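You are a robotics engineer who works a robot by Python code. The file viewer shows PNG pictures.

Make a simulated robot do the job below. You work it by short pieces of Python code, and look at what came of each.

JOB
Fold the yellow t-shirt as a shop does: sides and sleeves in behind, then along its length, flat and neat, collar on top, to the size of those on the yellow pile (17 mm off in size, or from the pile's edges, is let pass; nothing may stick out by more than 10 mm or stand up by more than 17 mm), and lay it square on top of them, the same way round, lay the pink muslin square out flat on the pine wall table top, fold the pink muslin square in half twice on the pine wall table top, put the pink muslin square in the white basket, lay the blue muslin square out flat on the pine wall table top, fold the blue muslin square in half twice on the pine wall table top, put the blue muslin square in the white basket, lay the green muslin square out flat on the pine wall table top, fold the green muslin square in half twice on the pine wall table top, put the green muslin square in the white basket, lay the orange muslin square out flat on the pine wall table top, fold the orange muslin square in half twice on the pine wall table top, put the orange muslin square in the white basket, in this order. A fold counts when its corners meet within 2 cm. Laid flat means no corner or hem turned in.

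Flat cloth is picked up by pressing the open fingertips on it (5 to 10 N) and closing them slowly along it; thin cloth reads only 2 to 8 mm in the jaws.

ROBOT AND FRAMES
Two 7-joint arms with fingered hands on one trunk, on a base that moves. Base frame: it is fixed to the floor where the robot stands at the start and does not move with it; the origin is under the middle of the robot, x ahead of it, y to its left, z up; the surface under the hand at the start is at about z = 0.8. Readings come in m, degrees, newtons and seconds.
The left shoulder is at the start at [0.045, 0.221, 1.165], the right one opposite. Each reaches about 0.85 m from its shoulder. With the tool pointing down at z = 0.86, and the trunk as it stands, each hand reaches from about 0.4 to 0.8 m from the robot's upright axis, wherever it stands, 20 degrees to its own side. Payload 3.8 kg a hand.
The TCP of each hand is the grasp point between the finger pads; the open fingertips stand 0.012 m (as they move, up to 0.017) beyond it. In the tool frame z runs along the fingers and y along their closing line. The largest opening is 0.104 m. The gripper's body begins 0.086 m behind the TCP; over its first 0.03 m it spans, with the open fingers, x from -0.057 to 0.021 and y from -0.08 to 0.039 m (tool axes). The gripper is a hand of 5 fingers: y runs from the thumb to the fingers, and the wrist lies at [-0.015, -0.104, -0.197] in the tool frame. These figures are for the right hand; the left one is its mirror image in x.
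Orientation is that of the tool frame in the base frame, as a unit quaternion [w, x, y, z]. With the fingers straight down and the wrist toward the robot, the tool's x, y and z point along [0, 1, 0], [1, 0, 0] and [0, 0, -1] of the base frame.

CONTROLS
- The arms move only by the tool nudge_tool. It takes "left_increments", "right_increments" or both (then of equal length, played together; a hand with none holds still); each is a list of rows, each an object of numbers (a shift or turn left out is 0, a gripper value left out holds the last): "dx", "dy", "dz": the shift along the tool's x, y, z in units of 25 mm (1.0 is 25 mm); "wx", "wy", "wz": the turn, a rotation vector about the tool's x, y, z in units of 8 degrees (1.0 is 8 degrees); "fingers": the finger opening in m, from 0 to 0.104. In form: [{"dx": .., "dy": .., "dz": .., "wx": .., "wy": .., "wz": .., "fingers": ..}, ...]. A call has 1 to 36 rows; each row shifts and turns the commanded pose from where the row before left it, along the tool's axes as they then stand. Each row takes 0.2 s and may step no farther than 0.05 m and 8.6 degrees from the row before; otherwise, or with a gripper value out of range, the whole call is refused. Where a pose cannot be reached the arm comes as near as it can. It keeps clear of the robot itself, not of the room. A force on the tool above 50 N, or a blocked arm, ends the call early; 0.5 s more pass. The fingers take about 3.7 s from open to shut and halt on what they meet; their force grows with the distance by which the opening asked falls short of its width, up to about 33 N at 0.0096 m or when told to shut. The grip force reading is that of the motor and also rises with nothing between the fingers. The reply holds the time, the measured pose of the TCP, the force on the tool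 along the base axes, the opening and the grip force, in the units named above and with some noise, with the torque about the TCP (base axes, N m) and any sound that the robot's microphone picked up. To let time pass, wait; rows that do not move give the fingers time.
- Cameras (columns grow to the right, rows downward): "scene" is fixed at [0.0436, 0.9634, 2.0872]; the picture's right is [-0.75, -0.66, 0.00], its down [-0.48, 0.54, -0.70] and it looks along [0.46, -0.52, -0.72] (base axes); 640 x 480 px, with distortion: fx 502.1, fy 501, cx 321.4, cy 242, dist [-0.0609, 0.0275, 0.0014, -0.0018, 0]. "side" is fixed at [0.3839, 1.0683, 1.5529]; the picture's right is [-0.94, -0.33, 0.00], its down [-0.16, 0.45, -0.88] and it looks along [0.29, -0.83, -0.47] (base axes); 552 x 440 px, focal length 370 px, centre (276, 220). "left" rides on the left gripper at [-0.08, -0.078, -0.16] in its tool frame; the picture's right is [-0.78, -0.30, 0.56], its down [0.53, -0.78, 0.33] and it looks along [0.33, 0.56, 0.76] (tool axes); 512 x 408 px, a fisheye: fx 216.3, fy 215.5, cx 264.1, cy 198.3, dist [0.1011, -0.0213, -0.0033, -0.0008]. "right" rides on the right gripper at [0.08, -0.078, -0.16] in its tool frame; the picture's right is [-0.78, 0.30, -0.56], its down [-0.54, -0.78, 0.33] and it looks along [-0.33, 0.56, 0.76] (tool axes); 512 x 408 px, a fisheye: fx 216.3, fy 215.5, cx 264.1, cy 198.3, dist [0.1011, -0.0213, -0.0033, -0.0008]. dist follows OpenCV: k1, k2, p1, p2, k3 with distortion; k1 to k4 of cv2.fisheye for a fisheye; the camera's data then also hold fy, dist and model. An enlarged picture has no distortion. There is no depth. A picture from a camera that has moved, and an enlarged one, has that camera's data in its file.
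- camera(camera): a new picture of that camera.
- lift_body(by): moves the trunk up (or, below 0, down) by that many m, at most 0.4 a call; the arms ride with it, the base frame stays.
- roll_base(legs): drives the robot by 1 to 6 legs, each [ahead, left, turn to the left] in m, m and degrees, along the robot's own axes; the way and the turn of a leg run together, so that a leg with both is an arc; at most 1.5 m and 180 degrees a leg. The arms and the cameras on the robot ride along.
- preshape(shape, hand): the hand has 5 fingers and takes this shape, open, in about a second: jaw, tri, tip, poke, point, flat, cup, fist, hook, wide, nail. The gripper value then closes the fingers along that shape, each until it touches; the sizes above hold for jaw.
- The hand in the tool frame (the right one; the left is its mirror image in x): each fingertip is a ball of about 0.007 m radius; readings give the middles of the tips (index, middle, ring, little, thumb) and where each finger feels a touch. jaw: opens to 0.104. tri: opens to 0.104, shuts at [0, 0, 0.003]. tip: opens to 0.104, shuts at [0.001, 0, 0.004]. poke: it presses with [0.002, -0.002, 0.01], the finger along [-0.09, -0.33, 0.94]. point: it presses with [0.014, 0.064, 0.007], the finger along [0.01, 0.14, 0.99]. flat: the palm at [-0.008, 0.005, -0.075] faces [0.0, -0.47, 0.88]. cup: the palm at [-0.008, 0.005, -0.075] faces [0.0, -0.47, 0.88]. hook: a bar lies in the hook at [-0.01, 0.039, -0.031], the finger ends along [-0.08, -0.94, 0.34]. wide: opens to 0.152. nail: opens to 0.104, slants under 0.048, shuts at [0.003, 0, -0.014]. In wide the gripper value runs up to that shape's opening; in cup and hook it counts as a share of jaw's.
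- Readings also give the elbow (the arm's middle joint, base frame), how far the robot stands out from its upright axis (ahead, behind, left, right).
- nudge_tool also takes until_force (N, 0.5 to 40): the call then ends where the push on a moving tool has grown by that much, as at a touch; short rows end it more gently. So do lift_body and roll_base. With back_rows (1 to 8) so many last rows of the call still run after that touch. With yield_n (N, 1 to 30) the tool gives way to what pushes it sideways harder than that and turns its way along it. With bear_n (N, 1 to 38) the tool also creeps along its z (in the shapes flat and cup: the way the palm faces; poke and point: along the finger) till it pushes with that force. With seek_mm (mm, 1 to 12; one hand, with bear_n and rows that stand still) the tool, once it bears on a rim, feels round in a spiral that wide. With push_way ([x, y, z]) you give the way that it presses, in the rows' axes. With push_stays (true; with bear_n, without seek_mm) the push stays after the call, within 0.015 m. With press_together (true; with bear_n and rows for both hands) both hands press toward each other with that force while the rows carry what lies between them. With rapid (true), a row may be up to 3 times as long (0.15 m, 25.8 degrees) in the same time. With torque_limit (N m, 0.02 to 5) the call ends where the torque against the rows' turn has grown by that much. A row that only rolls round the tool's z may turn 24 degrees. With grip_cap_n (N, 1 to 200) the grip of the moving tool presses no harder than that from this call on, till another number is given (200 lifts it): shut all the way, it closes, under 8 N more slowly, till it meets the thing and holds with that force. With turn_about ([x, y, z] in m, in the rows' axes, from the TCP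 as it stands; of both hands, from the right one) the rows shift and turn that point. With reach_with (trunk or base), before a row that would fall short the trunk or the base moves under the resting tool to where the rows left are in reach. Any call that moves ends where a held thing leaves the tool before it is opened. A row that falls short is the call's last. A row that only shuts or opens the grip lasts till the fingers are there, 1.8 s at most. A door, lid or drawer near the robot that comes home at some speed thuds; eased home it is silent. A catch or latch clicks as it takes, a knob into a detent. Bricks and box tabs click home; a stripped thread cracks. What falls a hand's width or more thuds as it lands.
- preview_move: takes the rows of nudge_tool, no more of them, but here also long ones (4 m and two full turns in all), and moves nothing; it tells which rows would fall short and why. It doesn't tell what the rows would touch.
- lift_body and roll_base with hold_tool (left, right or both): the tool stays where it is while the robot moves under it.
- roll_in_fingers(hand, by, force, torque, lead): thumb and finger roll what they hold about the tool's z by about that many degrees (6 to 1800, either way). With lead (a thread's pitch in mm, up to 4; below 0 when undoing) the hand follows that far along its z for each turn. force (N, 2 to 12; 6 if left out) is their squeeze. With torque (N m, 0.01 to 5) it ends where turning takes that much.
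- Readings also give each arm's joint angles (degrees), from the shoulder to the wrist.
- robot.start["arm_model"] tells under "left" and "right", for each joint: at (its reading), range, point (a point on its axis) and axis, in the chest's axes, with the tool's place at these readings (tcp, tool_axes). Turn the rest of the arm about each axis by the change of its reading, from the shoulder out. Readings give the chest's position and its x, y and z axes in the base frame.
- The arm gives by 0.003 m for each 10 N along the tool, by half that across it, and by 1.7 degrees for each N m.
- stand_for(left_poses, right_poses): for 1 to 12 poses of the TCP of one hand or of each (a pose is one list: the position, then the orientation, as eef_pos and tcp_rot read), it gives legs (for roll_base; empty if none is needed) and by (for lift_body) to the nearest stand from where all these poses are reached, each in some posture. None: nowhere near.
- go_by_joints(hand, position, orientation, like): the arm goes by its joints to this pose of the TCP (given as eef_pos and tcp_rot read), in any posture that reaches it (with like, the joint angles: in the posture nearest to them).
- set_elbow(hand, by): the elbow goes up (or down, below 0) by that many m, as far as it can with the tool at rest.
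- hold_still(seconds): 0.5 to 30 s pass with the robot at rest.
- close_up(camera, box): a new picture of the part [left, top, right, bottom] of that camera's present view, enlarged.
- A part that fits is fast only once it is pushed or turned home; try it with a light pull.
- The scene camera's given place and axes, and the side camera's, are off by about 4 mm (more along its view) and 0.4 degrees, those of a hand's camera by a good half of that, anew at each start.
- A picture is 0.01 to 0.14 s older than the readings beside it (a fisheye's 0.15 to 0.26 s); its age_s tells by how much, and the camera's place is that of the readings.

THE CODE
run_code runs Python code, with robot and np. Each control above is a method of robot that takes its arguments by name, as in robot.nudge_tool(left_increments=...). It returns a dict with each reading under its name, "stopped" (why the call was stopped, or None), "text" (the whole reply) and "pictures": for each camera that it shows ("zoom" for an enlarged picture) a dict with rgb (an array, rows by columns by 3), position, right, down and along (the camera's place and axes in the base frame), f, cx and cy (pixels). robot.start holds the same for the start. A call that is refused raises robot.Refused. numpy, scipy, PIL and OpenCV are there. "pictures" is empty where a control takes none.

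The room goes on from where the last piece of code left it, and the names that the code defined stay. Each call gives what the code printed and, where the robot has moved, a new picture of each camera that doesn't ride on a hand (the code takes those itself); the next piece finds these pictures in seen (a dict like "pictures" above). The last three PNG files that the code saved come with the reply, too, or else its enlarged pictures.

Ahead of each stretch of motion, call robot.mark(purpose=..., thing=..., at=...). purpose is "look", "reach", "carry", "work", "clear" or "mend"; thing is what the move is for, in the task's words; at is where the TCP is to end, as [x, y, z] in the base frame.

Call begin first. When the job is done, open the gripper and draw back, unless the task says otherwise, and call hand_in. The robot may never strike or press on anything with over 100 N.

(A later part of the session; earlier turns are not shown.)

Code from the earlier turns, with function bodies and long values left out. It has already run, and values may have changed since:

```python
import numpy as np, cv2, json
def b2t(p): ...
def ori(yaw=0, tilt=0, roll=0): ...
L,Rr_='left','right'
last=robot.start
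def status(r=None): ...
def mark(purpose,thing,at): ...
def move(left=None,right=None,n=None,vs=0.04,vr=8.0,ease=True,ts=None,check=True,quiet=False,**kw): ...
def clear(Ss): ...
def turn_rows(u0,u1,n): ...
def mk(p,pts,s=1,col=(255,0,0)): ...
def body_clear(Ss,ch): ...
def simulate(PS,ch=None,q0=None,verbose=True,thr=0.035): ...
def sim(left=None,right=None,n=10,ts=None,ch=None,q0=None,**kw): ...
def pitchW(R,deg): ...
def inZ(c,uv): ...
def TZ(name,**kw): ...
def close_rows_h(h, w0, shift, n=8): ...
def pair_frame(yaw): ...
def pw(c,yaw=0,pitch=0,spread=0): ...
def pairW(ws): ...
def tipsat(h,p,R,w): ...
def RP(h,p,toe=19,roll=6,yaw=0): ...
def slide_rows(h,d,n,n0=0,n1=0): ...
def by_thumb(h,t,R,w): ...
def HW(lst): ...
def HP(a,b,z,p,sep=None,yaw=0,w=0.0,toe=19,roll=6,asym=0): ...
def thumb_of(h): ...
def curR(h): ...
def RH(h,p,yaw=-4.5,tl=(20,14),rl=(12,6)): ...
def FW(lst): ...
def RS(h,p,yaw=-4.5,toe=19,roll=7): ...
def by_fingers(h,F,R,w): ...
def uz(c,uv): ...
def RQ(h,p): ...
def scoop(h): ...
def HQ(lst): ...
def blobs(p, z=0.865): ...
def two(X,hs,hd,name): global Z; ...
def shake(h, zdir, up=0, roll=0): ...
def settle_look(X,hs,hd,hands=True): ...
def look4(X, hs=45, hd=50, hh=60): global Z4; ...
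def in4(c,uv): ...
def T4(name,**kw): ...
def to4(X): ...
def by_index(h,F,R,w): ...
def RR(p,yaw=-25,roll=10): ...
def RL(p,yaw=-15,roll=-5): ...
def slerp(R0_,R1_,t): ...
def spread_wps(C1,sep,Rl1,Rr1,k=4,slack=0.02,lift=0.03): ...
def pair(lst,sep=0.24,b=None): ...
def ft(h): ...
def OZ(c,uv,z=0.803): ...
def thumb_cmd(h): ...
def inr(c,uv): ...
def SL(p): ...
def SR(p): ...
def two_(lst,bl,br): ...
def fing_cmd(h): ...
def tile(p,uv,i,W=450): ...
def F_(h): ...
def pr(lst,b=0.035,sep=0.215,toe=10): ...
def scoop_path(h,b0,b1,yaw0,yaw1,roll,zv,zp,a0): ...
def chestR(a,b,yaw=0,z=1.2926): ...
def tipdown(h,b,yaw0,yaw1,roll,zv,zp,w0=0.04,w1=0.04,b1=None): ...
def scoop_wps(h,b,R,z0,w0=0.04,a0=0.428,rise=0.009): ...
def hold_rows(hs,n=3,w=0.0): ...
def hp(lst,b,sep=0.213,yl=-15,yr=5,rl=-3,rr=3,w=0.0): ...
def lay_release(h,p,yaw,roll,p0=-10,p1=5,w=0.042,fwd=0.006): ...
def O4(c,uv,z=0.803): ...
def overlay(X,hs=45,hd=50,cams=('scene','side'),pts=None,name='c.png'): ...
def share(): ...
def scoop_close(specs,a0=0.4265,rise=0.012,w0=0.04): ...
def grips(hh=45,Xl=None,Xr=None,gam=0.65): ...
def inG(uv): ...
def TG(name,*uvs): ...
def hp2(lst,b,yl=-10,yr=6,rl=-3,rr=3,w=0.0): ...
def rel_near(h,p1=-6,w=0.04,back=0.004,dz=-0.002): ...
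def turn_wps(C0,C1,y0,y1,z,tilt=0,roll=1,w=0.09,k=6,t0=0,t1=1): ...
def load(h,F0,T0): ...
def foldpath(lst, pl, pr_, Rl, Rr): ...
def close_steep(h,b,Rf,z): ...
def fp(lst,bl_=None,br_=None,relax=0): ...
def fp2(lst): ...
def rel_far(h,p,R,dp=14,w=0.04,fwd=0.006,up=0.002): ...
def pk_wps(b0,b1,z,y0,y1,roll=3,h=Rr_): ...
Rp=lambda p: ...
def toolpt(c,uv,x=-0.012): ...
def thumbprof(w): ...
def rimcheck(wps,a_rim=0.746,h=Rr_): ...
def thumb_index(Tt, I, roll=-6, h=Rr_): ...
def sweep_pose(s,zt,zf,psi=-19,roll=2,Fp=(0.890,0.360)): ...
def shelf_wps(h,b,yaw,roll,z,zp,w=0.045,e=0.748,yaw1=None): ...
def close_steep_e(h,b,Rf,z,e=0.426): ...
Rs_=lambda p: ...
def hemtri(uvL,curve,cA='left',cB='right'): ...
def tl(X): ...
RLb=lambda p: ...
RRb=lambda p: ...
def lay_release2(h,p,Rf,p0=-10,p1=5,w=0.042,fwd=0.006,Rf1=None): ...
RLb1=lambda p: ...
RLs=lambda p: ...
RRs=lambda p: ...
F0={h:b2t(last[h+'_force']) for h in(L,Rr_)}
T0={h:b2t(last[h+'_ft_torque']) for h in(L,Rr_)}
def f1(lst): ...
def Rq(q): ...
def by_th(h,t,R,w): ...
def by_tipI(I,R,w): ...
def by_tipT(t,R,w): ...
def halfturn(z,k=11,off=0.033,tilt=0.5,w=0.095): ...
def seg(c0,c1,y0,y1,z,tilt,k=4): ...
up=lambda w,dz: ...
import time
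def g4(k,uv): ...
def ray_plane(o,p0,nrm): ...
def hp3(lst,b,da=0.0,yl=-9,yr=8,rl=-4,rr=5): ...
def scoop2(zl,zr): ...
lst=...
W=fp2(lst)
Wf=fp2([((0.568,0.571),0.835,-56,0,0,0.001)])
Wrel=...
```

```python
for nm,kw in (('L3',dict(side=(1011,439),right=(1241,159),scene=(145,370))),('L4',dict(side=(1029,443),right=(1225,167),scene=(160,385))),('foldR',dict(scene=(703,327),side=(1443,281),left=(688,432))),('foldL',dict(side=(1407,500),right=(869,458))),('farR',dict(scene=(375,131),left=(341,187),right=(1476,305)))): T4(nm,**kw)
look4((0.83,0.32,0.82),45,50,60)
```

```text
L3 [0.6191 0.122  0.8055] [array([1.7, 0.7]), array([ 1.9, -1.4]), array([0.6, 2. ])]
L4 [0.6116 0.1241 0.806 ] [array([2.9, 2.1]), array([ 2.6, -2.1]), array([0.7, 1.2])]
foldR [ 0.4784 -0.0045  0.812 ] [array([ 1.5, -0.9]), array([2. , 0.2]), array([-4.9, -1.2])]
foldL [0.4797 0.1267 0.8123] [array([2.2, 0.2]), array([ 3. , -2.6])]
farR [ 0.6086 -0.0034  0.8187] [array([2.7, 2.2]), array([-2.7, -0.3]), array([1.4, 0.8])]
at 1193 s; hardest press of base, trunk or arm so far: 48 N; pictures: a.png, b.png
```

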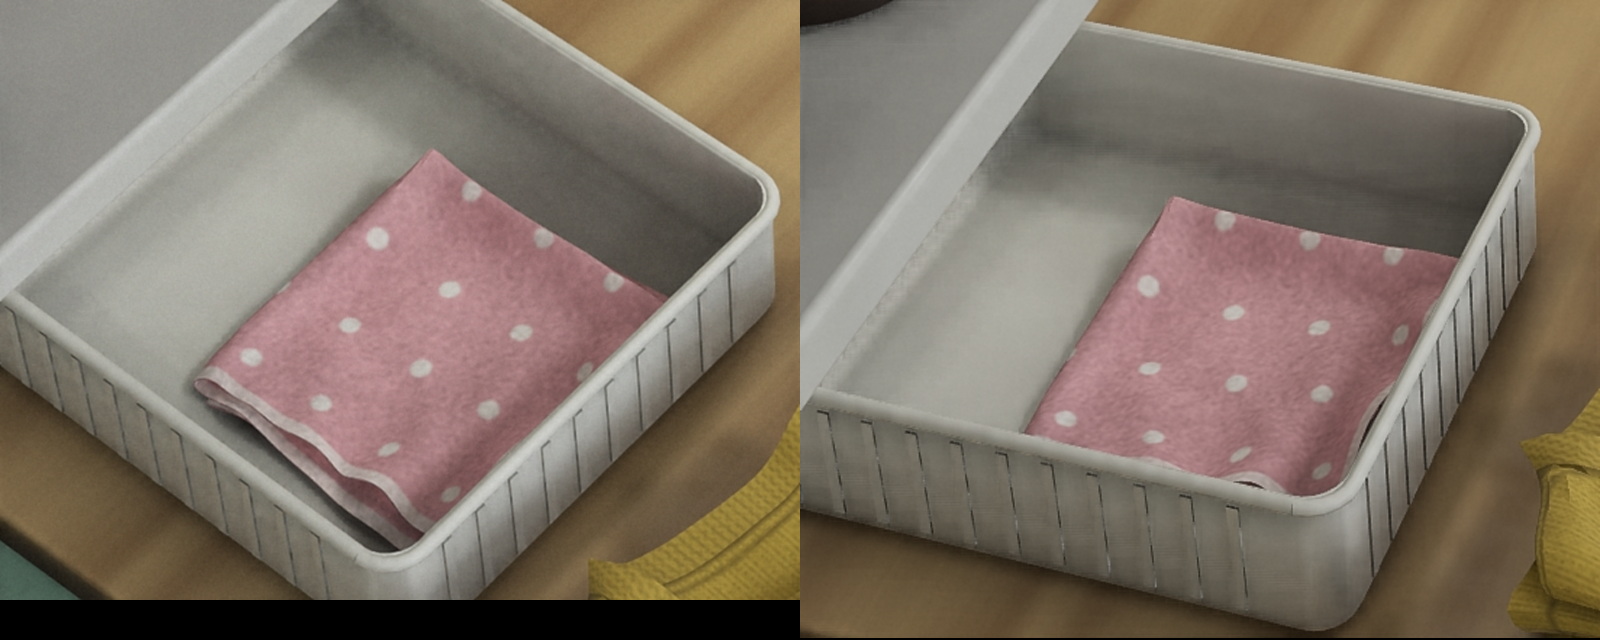

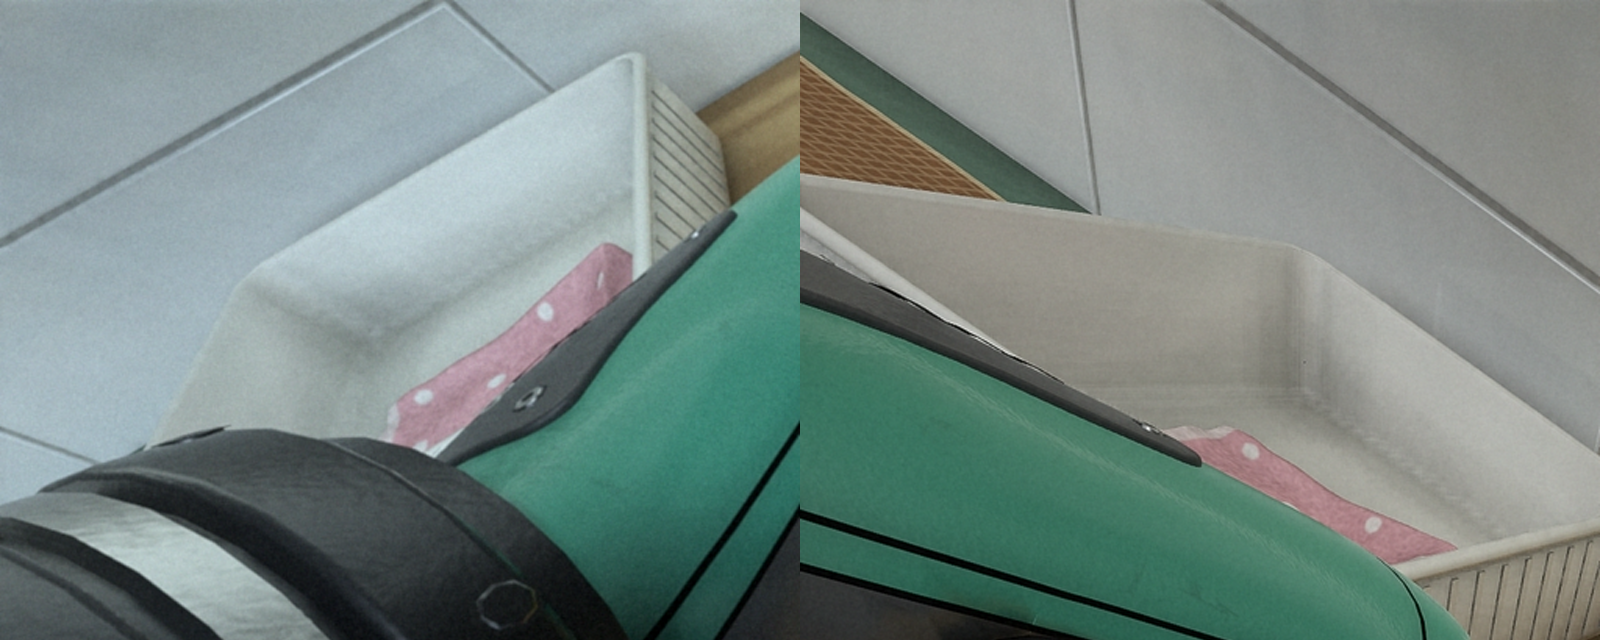

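```python
b0=0.060; b1=0.02
Wl=[((0.585,0.112,0.885),ori(-20,14,-15),0.045),((0.50,0.17,0.92),ori(-28,20,-8),0.04),((0.41,0.26,0.93),ori(-35,24,-2),0.035),((0.37,0.31,0.93),ori(-38,25,0),0.035)]
Wr=[((0.592,0.010,0.88),ori(10,10,10),0.055),((0.53,0.015,0.885),ori(12,14,6),0.075),by_fingers(Rr_,(0.512,0.05,0.872),ori(15,18,3),0.095),by_fingers(Rr_,(0.508,b0,0.828),ori(15,18,3),0.10)]
for w in Wr: print(tipsat(Rr_,*w)[[0,4]].tolist())
s1=sim(left=Wl,right=Wr,n=16); print({k:v for k,v in s1[2].items() if v[0]<0.06})
Wp=[by_fingers(Rr_,(0.508,b0,0.8087),ori(15,18,3),0.10)]+pk_wps(b0,b1,0.8085,15,14)
s2=sim(right=Wp,n=14,q0=s1[3]); print({k:v for k,v in s2[2].items() if v[0]<0.06})
Rp=lambda p: ori(14,p,3)
Wc=close_steep(Rr_,b1,Rp,0.809)
s3=sim(right=Wc,n=6,q0=s2[3]); print({k:v for k,v in s3[2].items() if v[0]<0.06})
Wu=[((0.425,b1,0.86),ori(14,40,3),0),((0.445,b1,0.93),ori(13,26,2),0),((0.47,b1,1.005),ori(12,16,0),0)]
s4=sim(right=Wu,n=10,q0=s3[3]); print({k:v for k,v in s4[2].items() if v[0]<0.06})
```

```text
[[0.625, 0.021, 0.883], [0.558, 0.005, 0.872]]
[[0.572, 0.029, 0.892], [0.487, 0.007, 0.872]]
[[0.51, 0.056, 0.872], [0.41, 0.024, 0.84]]
[[0.506, 0.066, 0.828], [0.401, 0.033, 0.794]]
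err {'left': 0.0002, 'right': 0} arm-arm (0.015, 'cam', 'cam', 0) {}
   left [ 36.  79. -71. 123.  -5. -10.  70.] sw96 E [0.03 0.64 1.21]
   right [ 31.  39. -67.  96.  -7. -38.  70.] sw64 E [ 0.1  -0.25  1.07]
{('right', 'table'): (0.043, 'knuck', 15)}
err {'right': 0.0001} arm-arm (0.216, 'palm', 'cam', 0) {}
   right [   7.   30.  -55.   75. -114.  -48.  151.] sw53 E [ 0.01 -0.21  1.02]
{('right', 'table'): (0.011, 'knuck', 9)}
err {'right': 0} arm-arm (0.281, 'cam', 'cam', 5) {}
   right [   1.   34.  -47.   91. -100.  -34.  134.] sw48 E [-0.01 -0.23  1.02]
{('right', 'table'): (0.027, 'knuck', 0)}
err {'right': 0.0001} arm-arm (0.226, 'palm', 'cam', 6) {}
   right [ 39.  45. -50. 117.  20. -64.  48.] sw60 E [ 0.12 -0.28  1.11]
{}
at 1193 s; hardest press of base, trunk or arm so far: 48 N; pictures: none, as the robot has not moved
```

```python
mark('reach','blue muslin square',Wr[-1][0])
r=move(left=Wl,right=Wr,n=17)
F0[Rr_]=b2t(last['right_force']); T0[Rr_]=b2t(last['right_ft_torque'])
look4((0.56,0.06,0.81),36,40,70)
```

```text
t 1196.4 base [-0.048  0.135] 0.05 chest z 1.279
  left [0.3694 0.3097 0.9309] ytr [-37.9  24.7   0.2] w 0.035 g 0.0 F [ 0.2 -0.1  0.9] E [0.03 0.63 1.21] sw95 [ 33  78 -68 123  -1 -11  66]
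  right [0.4545 0.0469 0.8138] ytr [15.  18.2  3.2] w 0.0976 g 0.0 F [ 0.3 -0.4  0.5] E [ 0.1  -0.25  1.07] sw64 [ 31  40 -67  95  -8 -37  70]
at 1196 s; hardest press of base, trunk or arm so far: 48 N; pictures: scene, side, a.png, b.png
```

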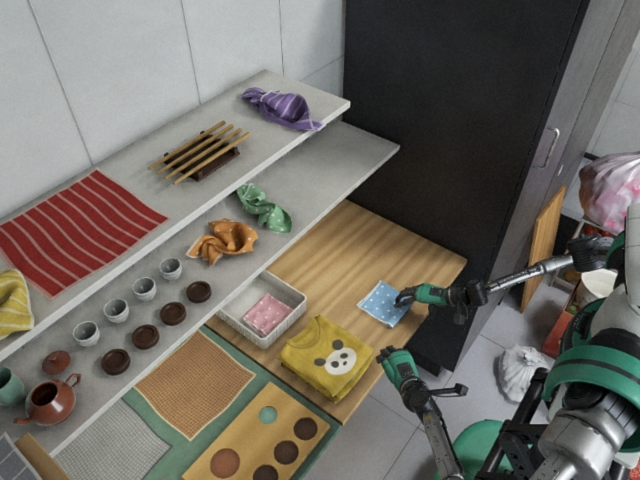

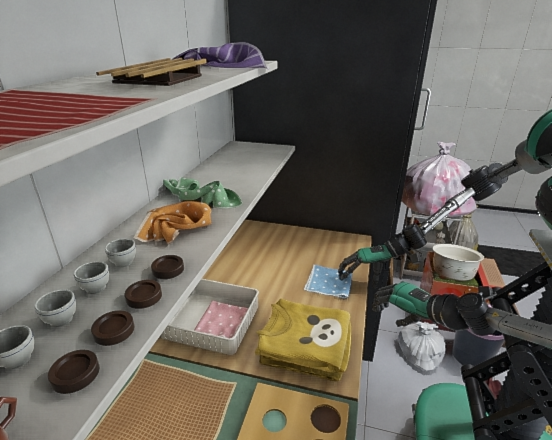

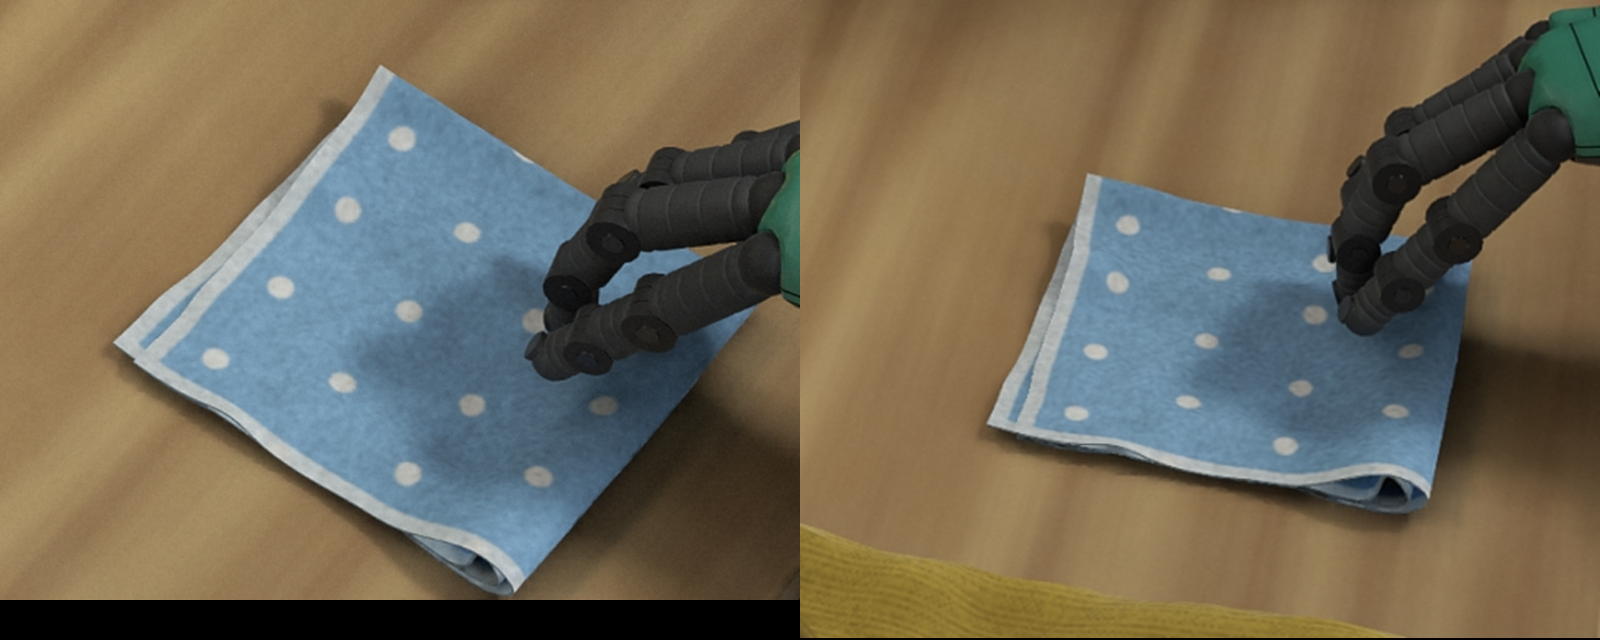

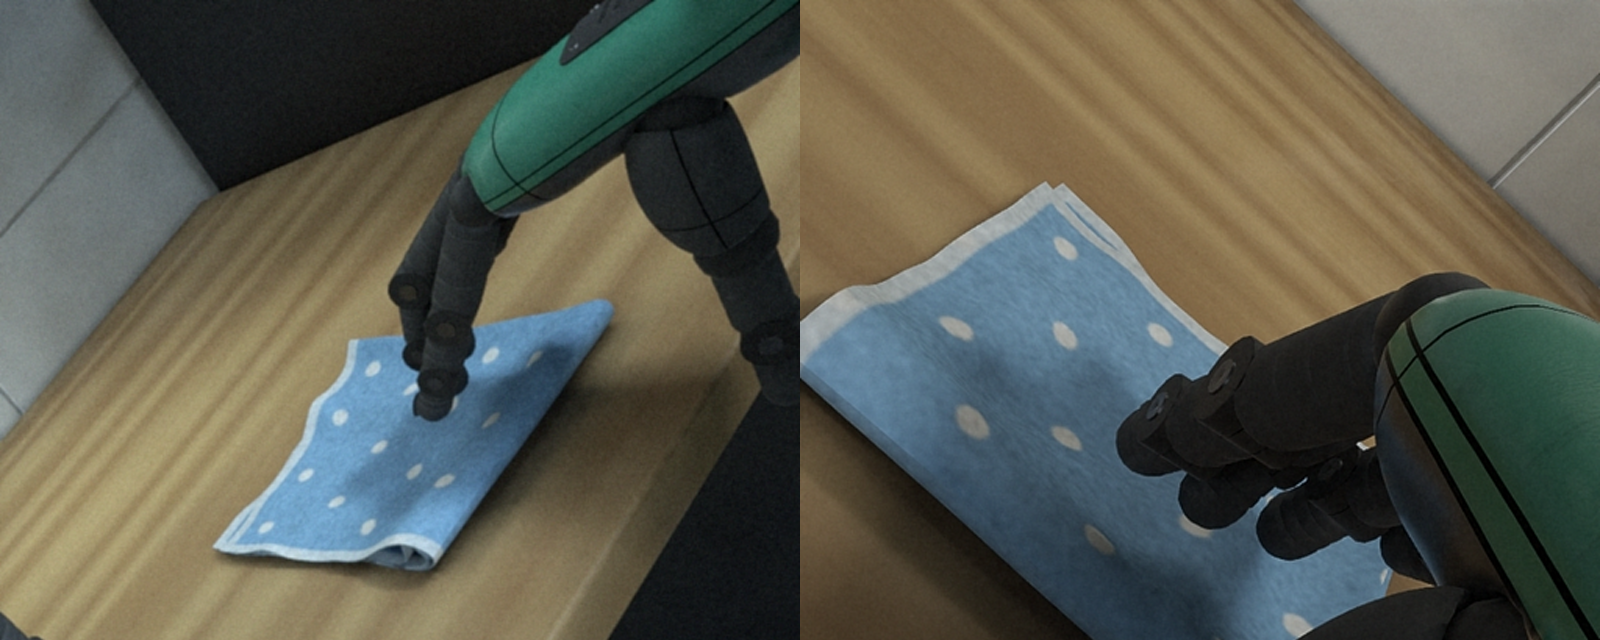

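```python
r=move(right=Wp[:1],n=4,quiet=True)
fr=load(Rr_,F0[Rr_],T0[Rr_])[0]
status()
```

```text
right Fz 1.3 load at tool x,y [-0.033  0.067]
t 1197.8 base [-0.048  0.135] 0.05 chest z 1.279
  left [0.3693 0.3095 0.9308] ytr [-37.8  24.6   0.1] w 0.035 g 0.0 F [ 0.1 -0.2  1. ] E [0.03 0.63 1.21] sw95 [ 34  78 -69 123  -1 -11  66]
  right [0.4542 0.0459 0.7953] ytr [15.  18.   3.1] w 0.0973 g 0.0 F [-0.3 -0.3  1.8] E [ 0.1  -0.25  1.07] sw63 [ 30  38 -67  92 -10 -35  71]
at 1198 s; hardest press of base, trunk or arm so far: 48 N; pictures: scene, side
```

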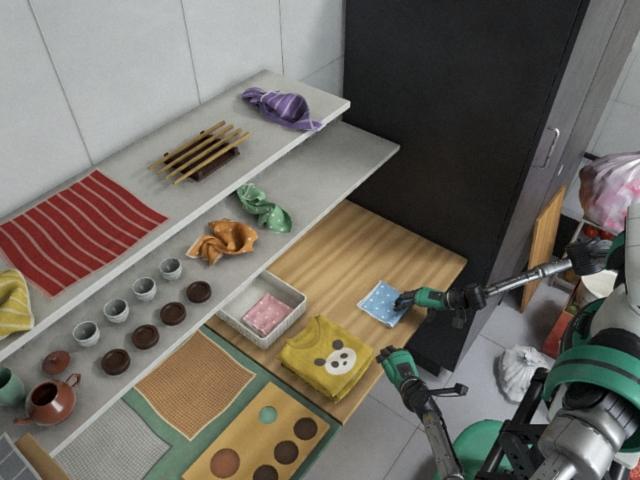

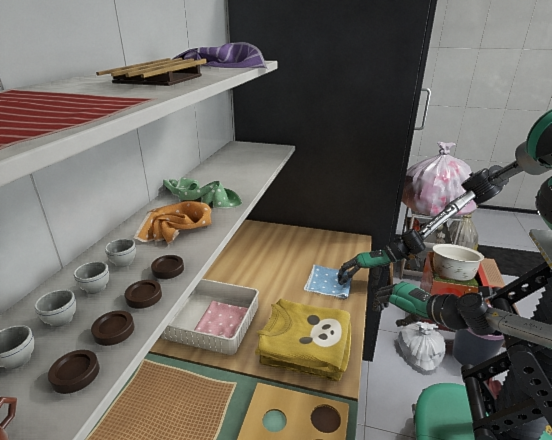

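```python
b1=0.055
Wp=[by_fingers(Rr_,(0.507,b0,0.8075),ori(15,18,3),0.10)]+pk_wps(b0,b1,0.807,15,14)
s2=sim(right=Wp,n=14); print({k:v for k,v in s2[2].items() if v[0]<0.06})
Wc=close_steep(Rr_,b1,Rp,0.8078)
s3=sim(right=Wc,n=6,q0=s2[3]); print({k:v for k,v in s3[2].items() if v[0]<0.06})
r=move(right=Wp,n=16,ts=[0.1,0.36,0.62,0.81,1])
load(Rr_,F0[Rr_],T0[Rr_])
look4((0.47,0.055,0.81),40,44,70)
```

```text
err {'right': 0} arm-arm (0.222, 'palm', 'cam', 0) {}
   right [   9.   27.  -59.   74. -111.  -49.  147.] sw47 E [ 0.02 -0.2   1.01]
{('right', 'table'): (0.01, 'knuck', 8)}
err {'right': 0} arm-arm (0.253, 'cam', 'cam', 5) {}
   right [  4.  31. -51.  89. -96. -36. 129.] sw42 E [-0.   -0.22  1.02]
{('right', 'table'): (0.026, 'knuck', 0)}
t 1201.8 base [-0.048  0.135] 0.05 chest z 1.279
  left [0.3694 0.3096 0.9308] ytr [-37.8  24.6   0.1] w 0.035 g 0.0 F [ 0.2 -0.2  0.9] E [0.03 0.63 1.21] sw95 [ 34  78 -69 123  -1 -11  66]
  right [0.4188 0.0525 0.7906] ytr [13.9 57.7  2.9] w 0.0311 g 5.9 F [ 1.4 -0.7  3.3] E [ 0.02 -0.2   1.01] sw49 [  10   27  -61   74 -108  -50  146]
right Fz 2.8 load at tool x,y [-0.032  0.004]
at 1202 s; hardest press of base, trunk or arm so far: 48 N; pictures: scene, side, a.png, b.png
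```

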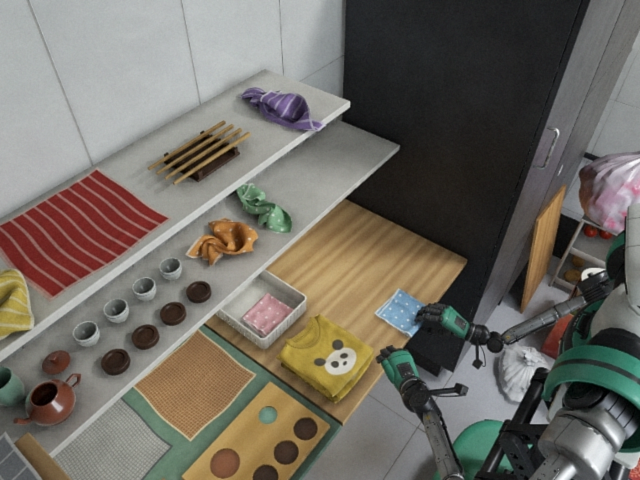

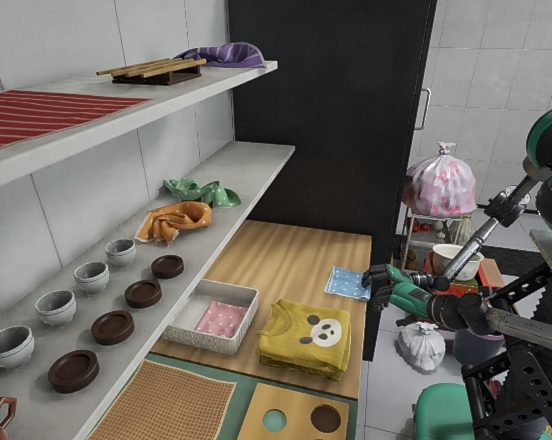

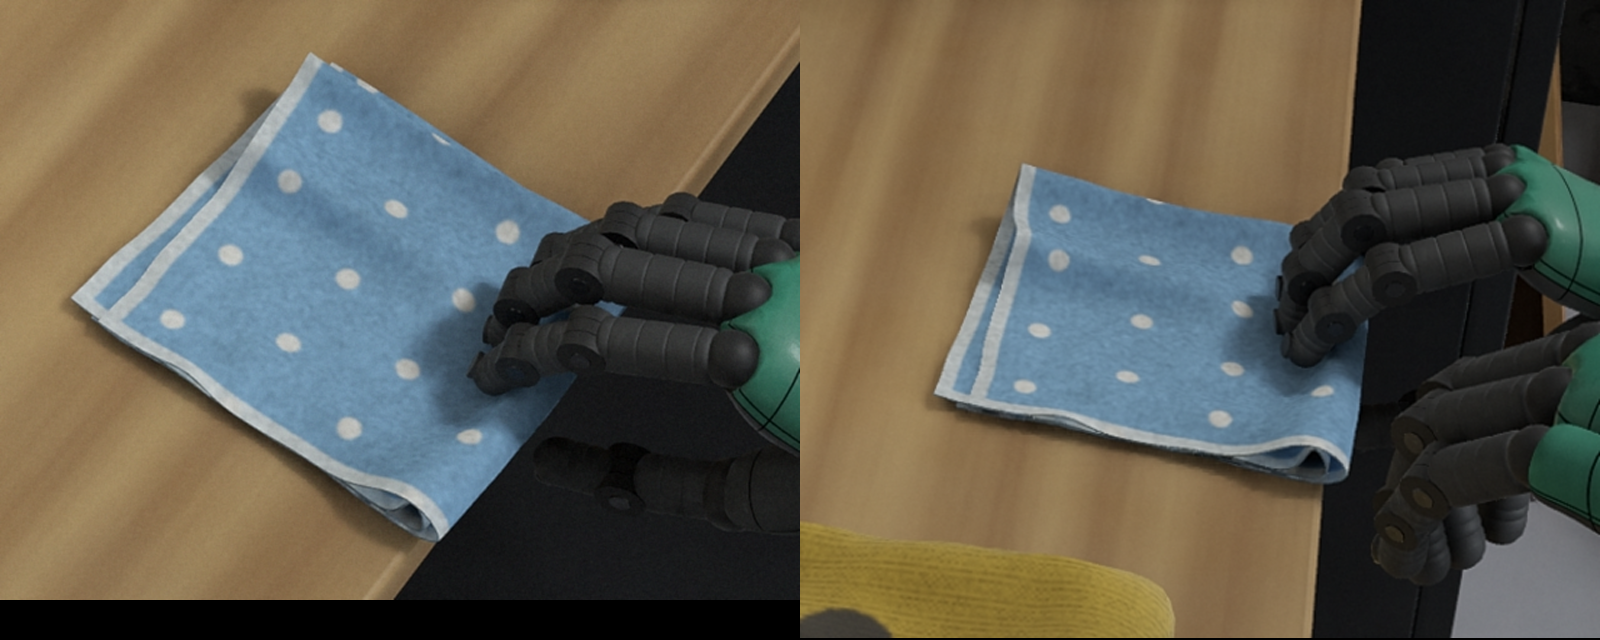

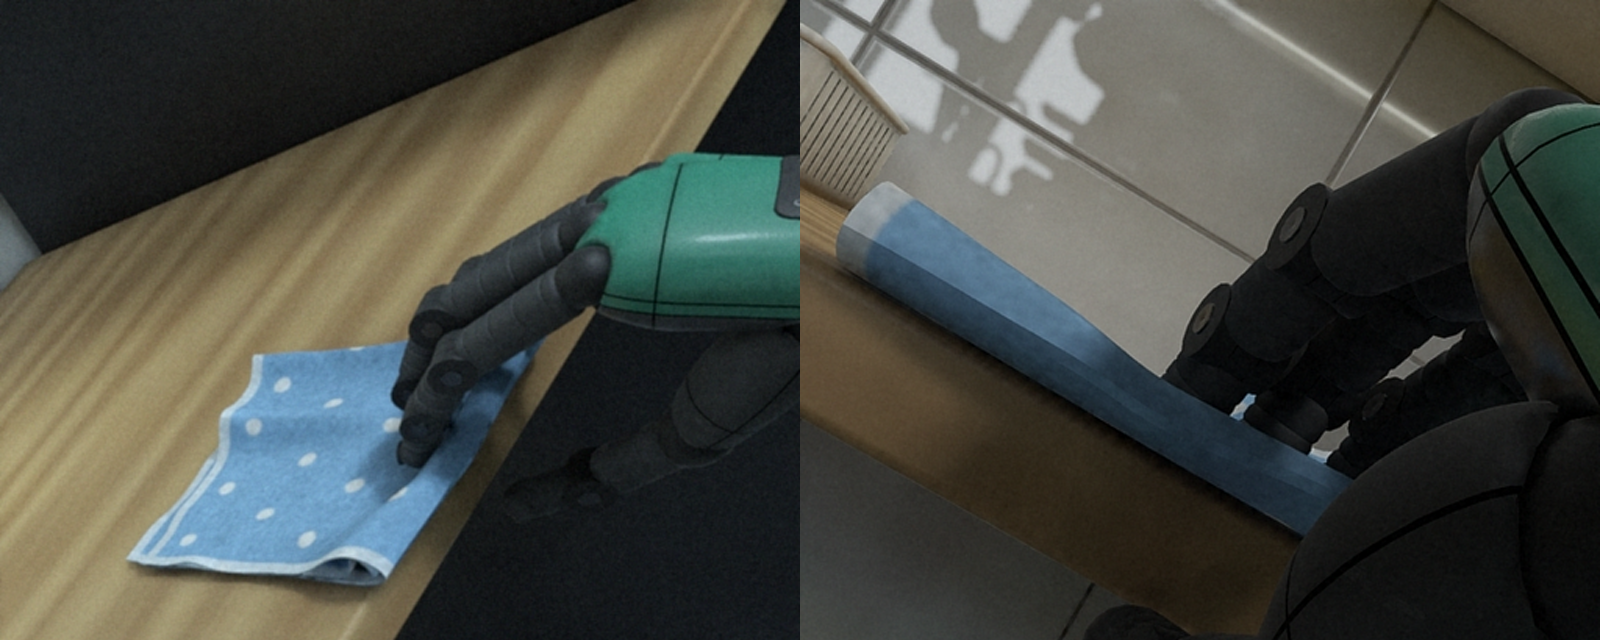

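```python
T4('foldL',scene=(442,535),side=(1349,472)); O4('scene',(572,378),0.808); O4('side',(1366,330),0.808)
T4('L3',scene=(71,298),side=(935,393),left=(127,559)); T4('L4',scene=(104,316),side=(967,399)); O4('scene',(91,319),0.802); O4('side',(956,405),0.802)
r=move(right=Wc+[Wc[-1]],n=12,ease=False)
time.sleep(0.5)
look4((0.45,0.055,0.81),40,44,70)
```

```text
foldL [0.4183 0.1206 0.8081] [array([0.6, 1.3]), array([-0.6, -0.7])]
scene (572, 378) [0.4159 0.0452 0.808 ]
side (1366, 330) [0.4156 0.0422 0.808 ]
L3 [0.5581 0.1098 0.802 ] [array([ 3.1, -0.6]), array([-0.8,  1.6]), array([-0.8, -0. ])]
L4 [0.5462 0.1115 0.804 ] [array([-0.1, -0.3]), array([0.5, 0.3])]
scene (91, 319) [0.5493 0.1139 0.802 ]
side (956, 405) [0.5499 0.1131 0.802 ]
t 1205.1 base [-0.048  0.135] 0.05 chest z 1.279
  left [0.3695 0.3096 0.9308] ytr [-37.8  24.6   0.1] w 0.035 g 0.1 F [ 0.2 -0.2  0.9] E [0.03 0.63 1.21] sw95 [ 34  78 -69 123  -1 -11  66]
  right [0.4176 0.0542 0.8191] ytr [14.  50.2  3. ] w 0.008 g 6.2 F [ 0.3 -0.3  0.5] E [ 0.   -0.22  1.02] sw43 [  4  31 -52  90 -95 -37 128]
at 1205 s; hardest press of base, trunk or arm so far: 48 N; pictures: scene, side, a.png, b.png
```

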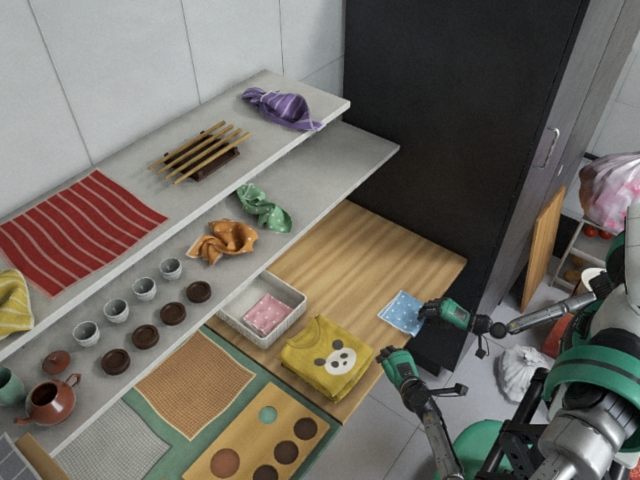

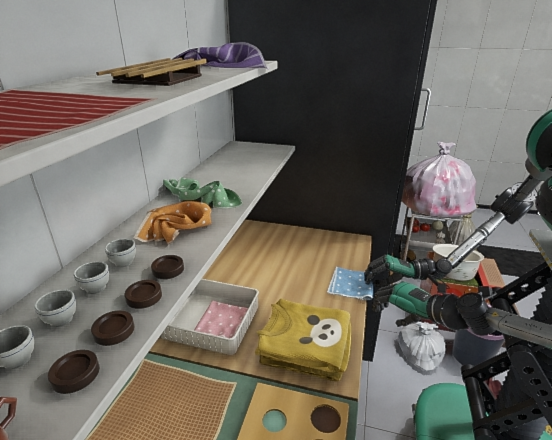

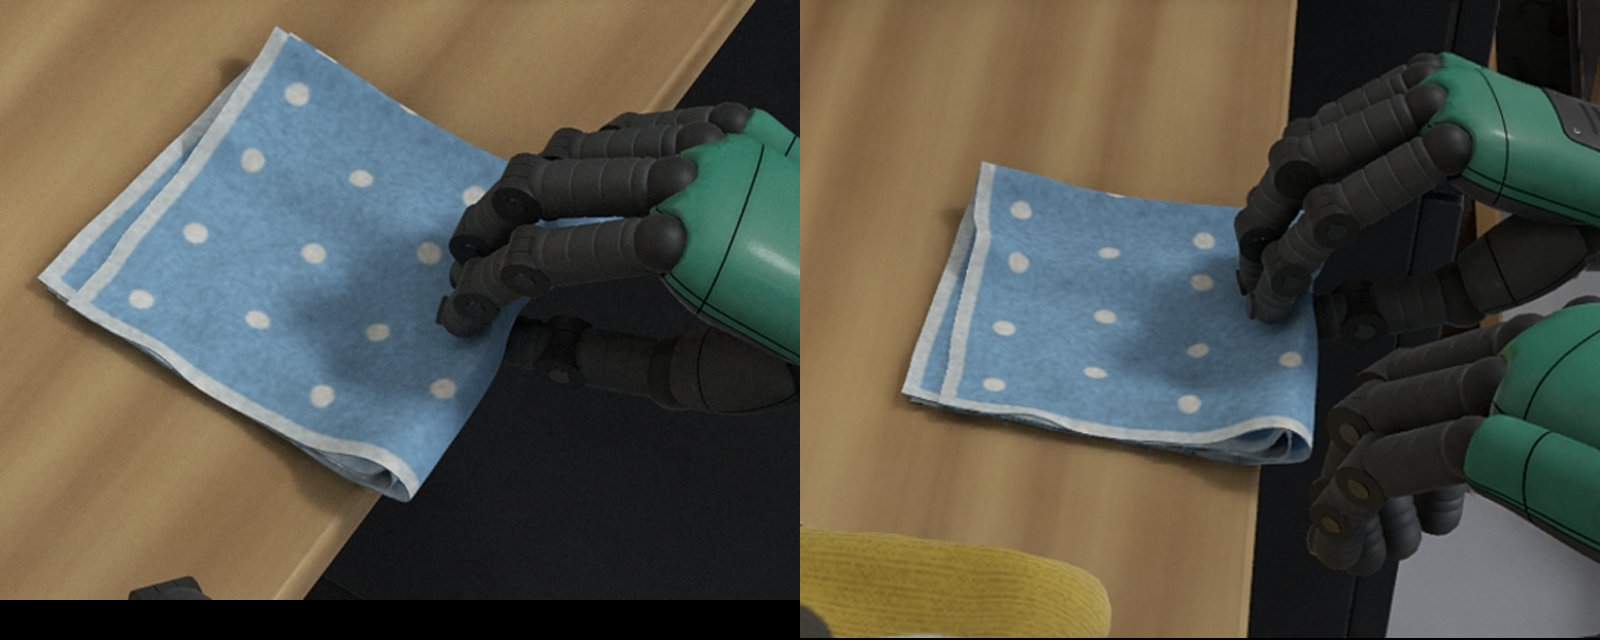

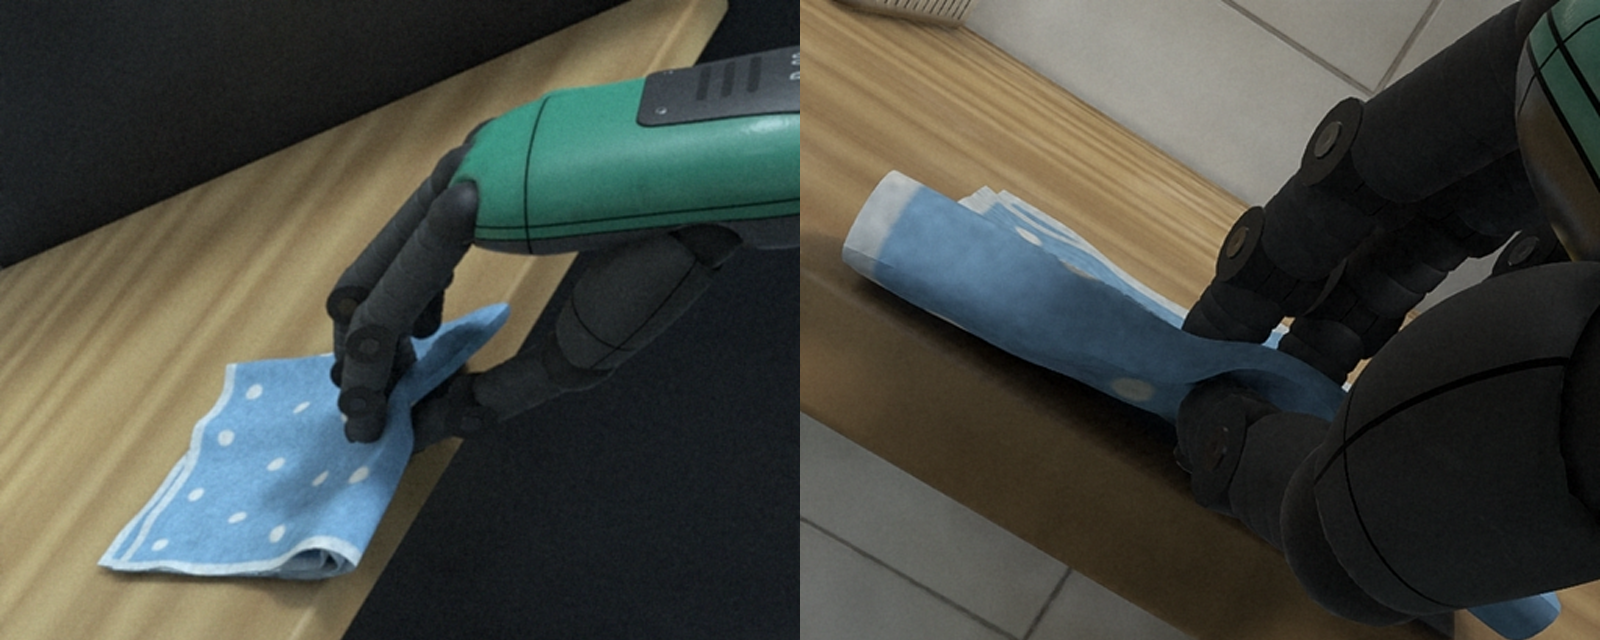

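```python
Wu=[((0.424,b1,0.85),ori(14,42,3),0),((0.45,b1,0.895),ori(13,30,2),0)]
mark('carry','blue muslin square',(0.47,b1,1.005))
r=move(right=Wu,n=10)
time.sleep(0.5)
look4((0.46,0.055,0.86),44,48,70)
print(last['right_fingertips'])
```

```text
t 1207.4 base [-0.048  0.135] 0.05 chest z 1.279
  left [0.3695 0.3096 0.9307] ytr [-37.8  24.6   0.1] w 0.035 g 0.0 F [ 0.2 -0.1  1. ] E [0.03 0.63 1.21] sw95 [ 34  78 -69 123  -1 -11  66]
  right [0.4496 0.0548 0.8953] ytr [13.  29.9  2.2] w 0.0024 g 14.3 F [ 0.5 -0.7  0.5] E [ 0.05 -0.25  1.05] sw51 [ 18  39 -52 110 -21 -42  68]
[[0.0071, 0.0108, 0.0035], [-0.0102, 0.0071, 0.0043], [-0.0277, 0.0035, 0.0001], [-0.0429, 0.0065, -0.0121], [0.0013, -0.0037, 0.0005]]
at 1208 s; hardest press of base, trunk or arm so far: 48 N; pictures: scene, side, a.png, b.png
```

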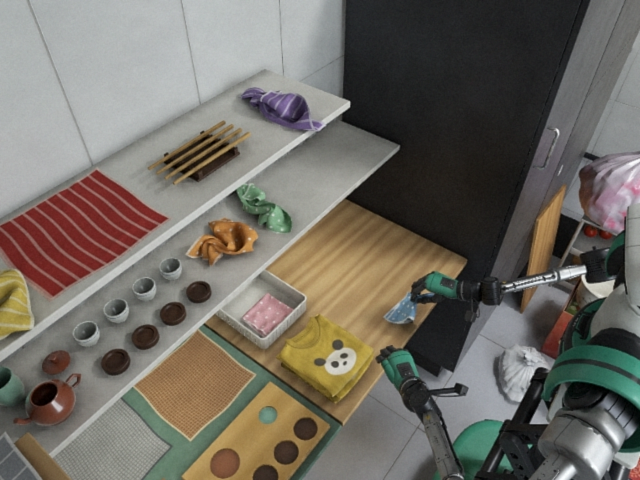

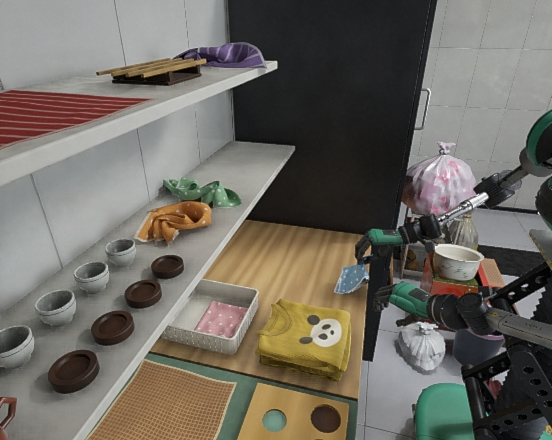

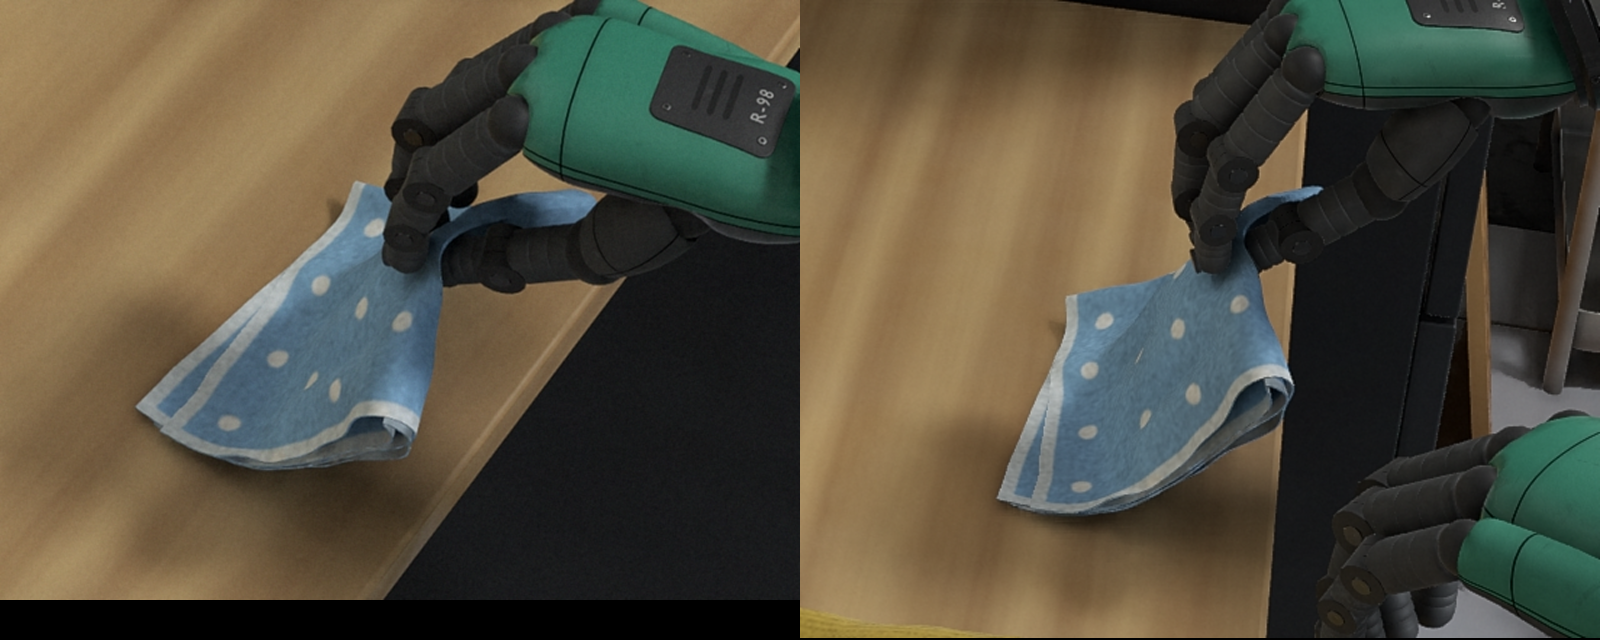

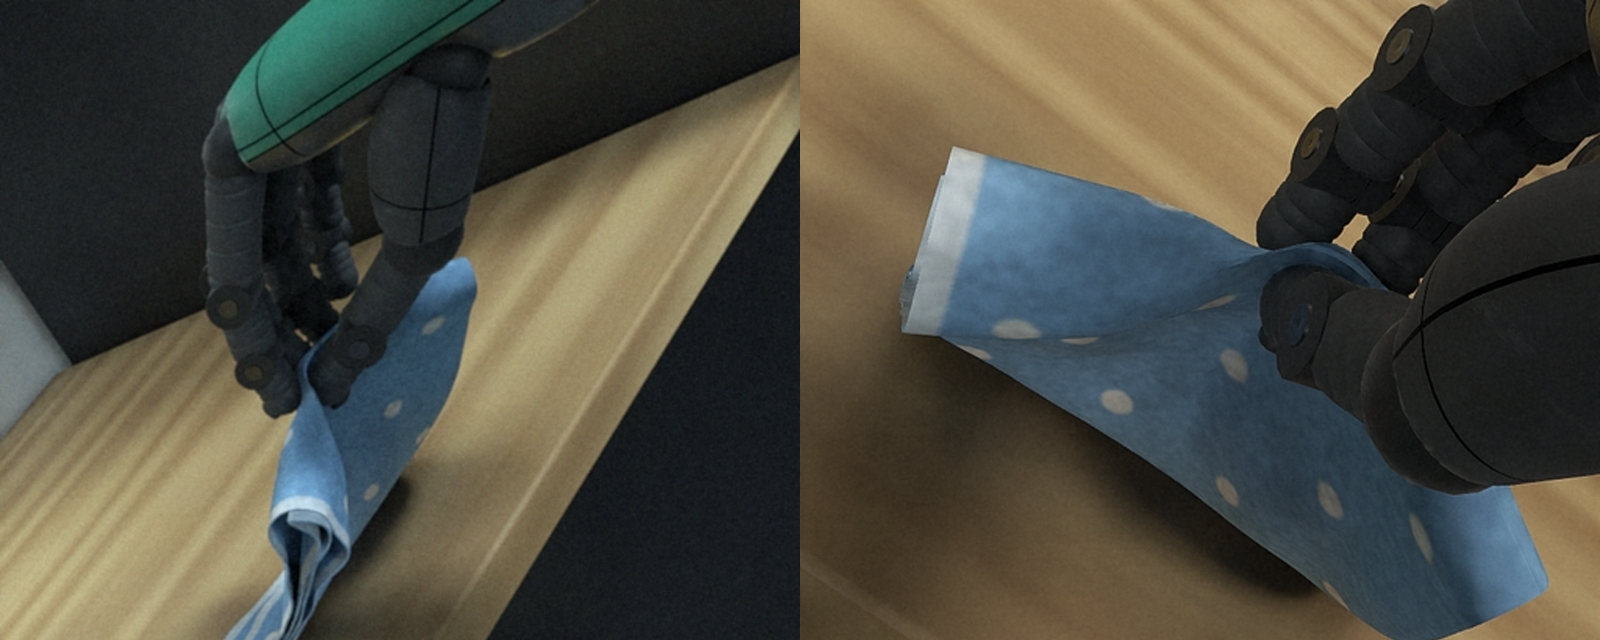

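```python
Wu=[((0.46,0.048,0.95),ori(13,22,1),0),((0.455,0.04,1.02),ori(12,18,0),0)]
r=move(right=Wu,n=8)
time.sleep(1.0)
look4((0.46,0.04,0.95),44,48,90)
R_=lambda p,y=12: ori(y,p,0)
rimcheck([(np.array(p),R_(t),0) for p,t in (((0.693,0.325,1.02),18),((0.73,0.325,1.012),22),((0.76,0.325,1.0),26),((0.81,0.325,0.98),30),((0.86,0.325,0.958),32),((0.90,0.325,0.945),34),((0.915,0.325,0.94),35),((0.885,0.325,0.92),35),((0.855,0.325,0.895),35),((0.83,0.325,0.873),35),((0.81,0.325,0.858),35),((0.80,0.325,0.852),30),((0.80,0.325,0.852),35),((0.80,0.325,0.852),40))])
```

```text
t 1209.7 base [-0.048  0.135] 0.05 chest z 1.279
  left [0.3695 0.3095 0.9307] ytr [-37.8  24.6   0.1] w 0.035 g 0.0 F [ 0.1 -0.1  0.9] E [0.03 0.63 1.21] sw95 [ 34  78 -69 123  -1 -11  66]
  right [0.4552 0.0401 1.0196] ytr [12. 18. -0.] w 0.0021 g 14.4 F [ 0.4 -0.2  0.4] E [ 0.12 -0.27  1.1 ] sw57 [ 37  43 -49 122  16 -68  50]
[0.693 0.325 1.02 ] p18 rim 0.175 shelf 0.023 pile 0.144
[0.73  0.325 1.012] p22 rim 0.153 shelf 0.007 pile 0.134
[0.76  0.325 1.   ] p26 rim 0.136 shelf 0.009 pile 0.125
[0.81  0.325 0.98 ] p30 rim 0.119 shelf 0.030 pile 0.130
[0.86  0.325 0.958] p32 rim 0.124 shelf 0.030 pile 0.130
[0.9   0.325 0.945] p34 rim 0.126 shelf 0.023 pile 0.126
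[0.915 0.325 0.94 ] p35 rim 0.123 shelf 0.025 pile 0.125
[0.885 0.325 0.92 ] p35 rim 0.097 shelf 0.056 pile 0.094
[0.855 0.325 0.895] p35 rim 0.069 shelf 0.093 pile 0.063
[0.83  0.325 0.873] p35 rim 0.036 shelf 0.126 pile 0.034
[0.81  0.325 0.858] p35 rim 0.013 shelf 0.149 pile 0.018
[0.8   0.325 0.852] p30 rim 0.005 shelf 0.142 pile 0.023
[0.8   0.325 0.852] p35 rim 0.004 shelf 0.158 pile 0.012
[0.8   0.325 0.852] p40 rim 0.001 shelf 0.165 pile 0.001
at 1211 s; hardest press of base, trunk or arm so far: 48 N; pictures: scene, side, a.png, b.png
```

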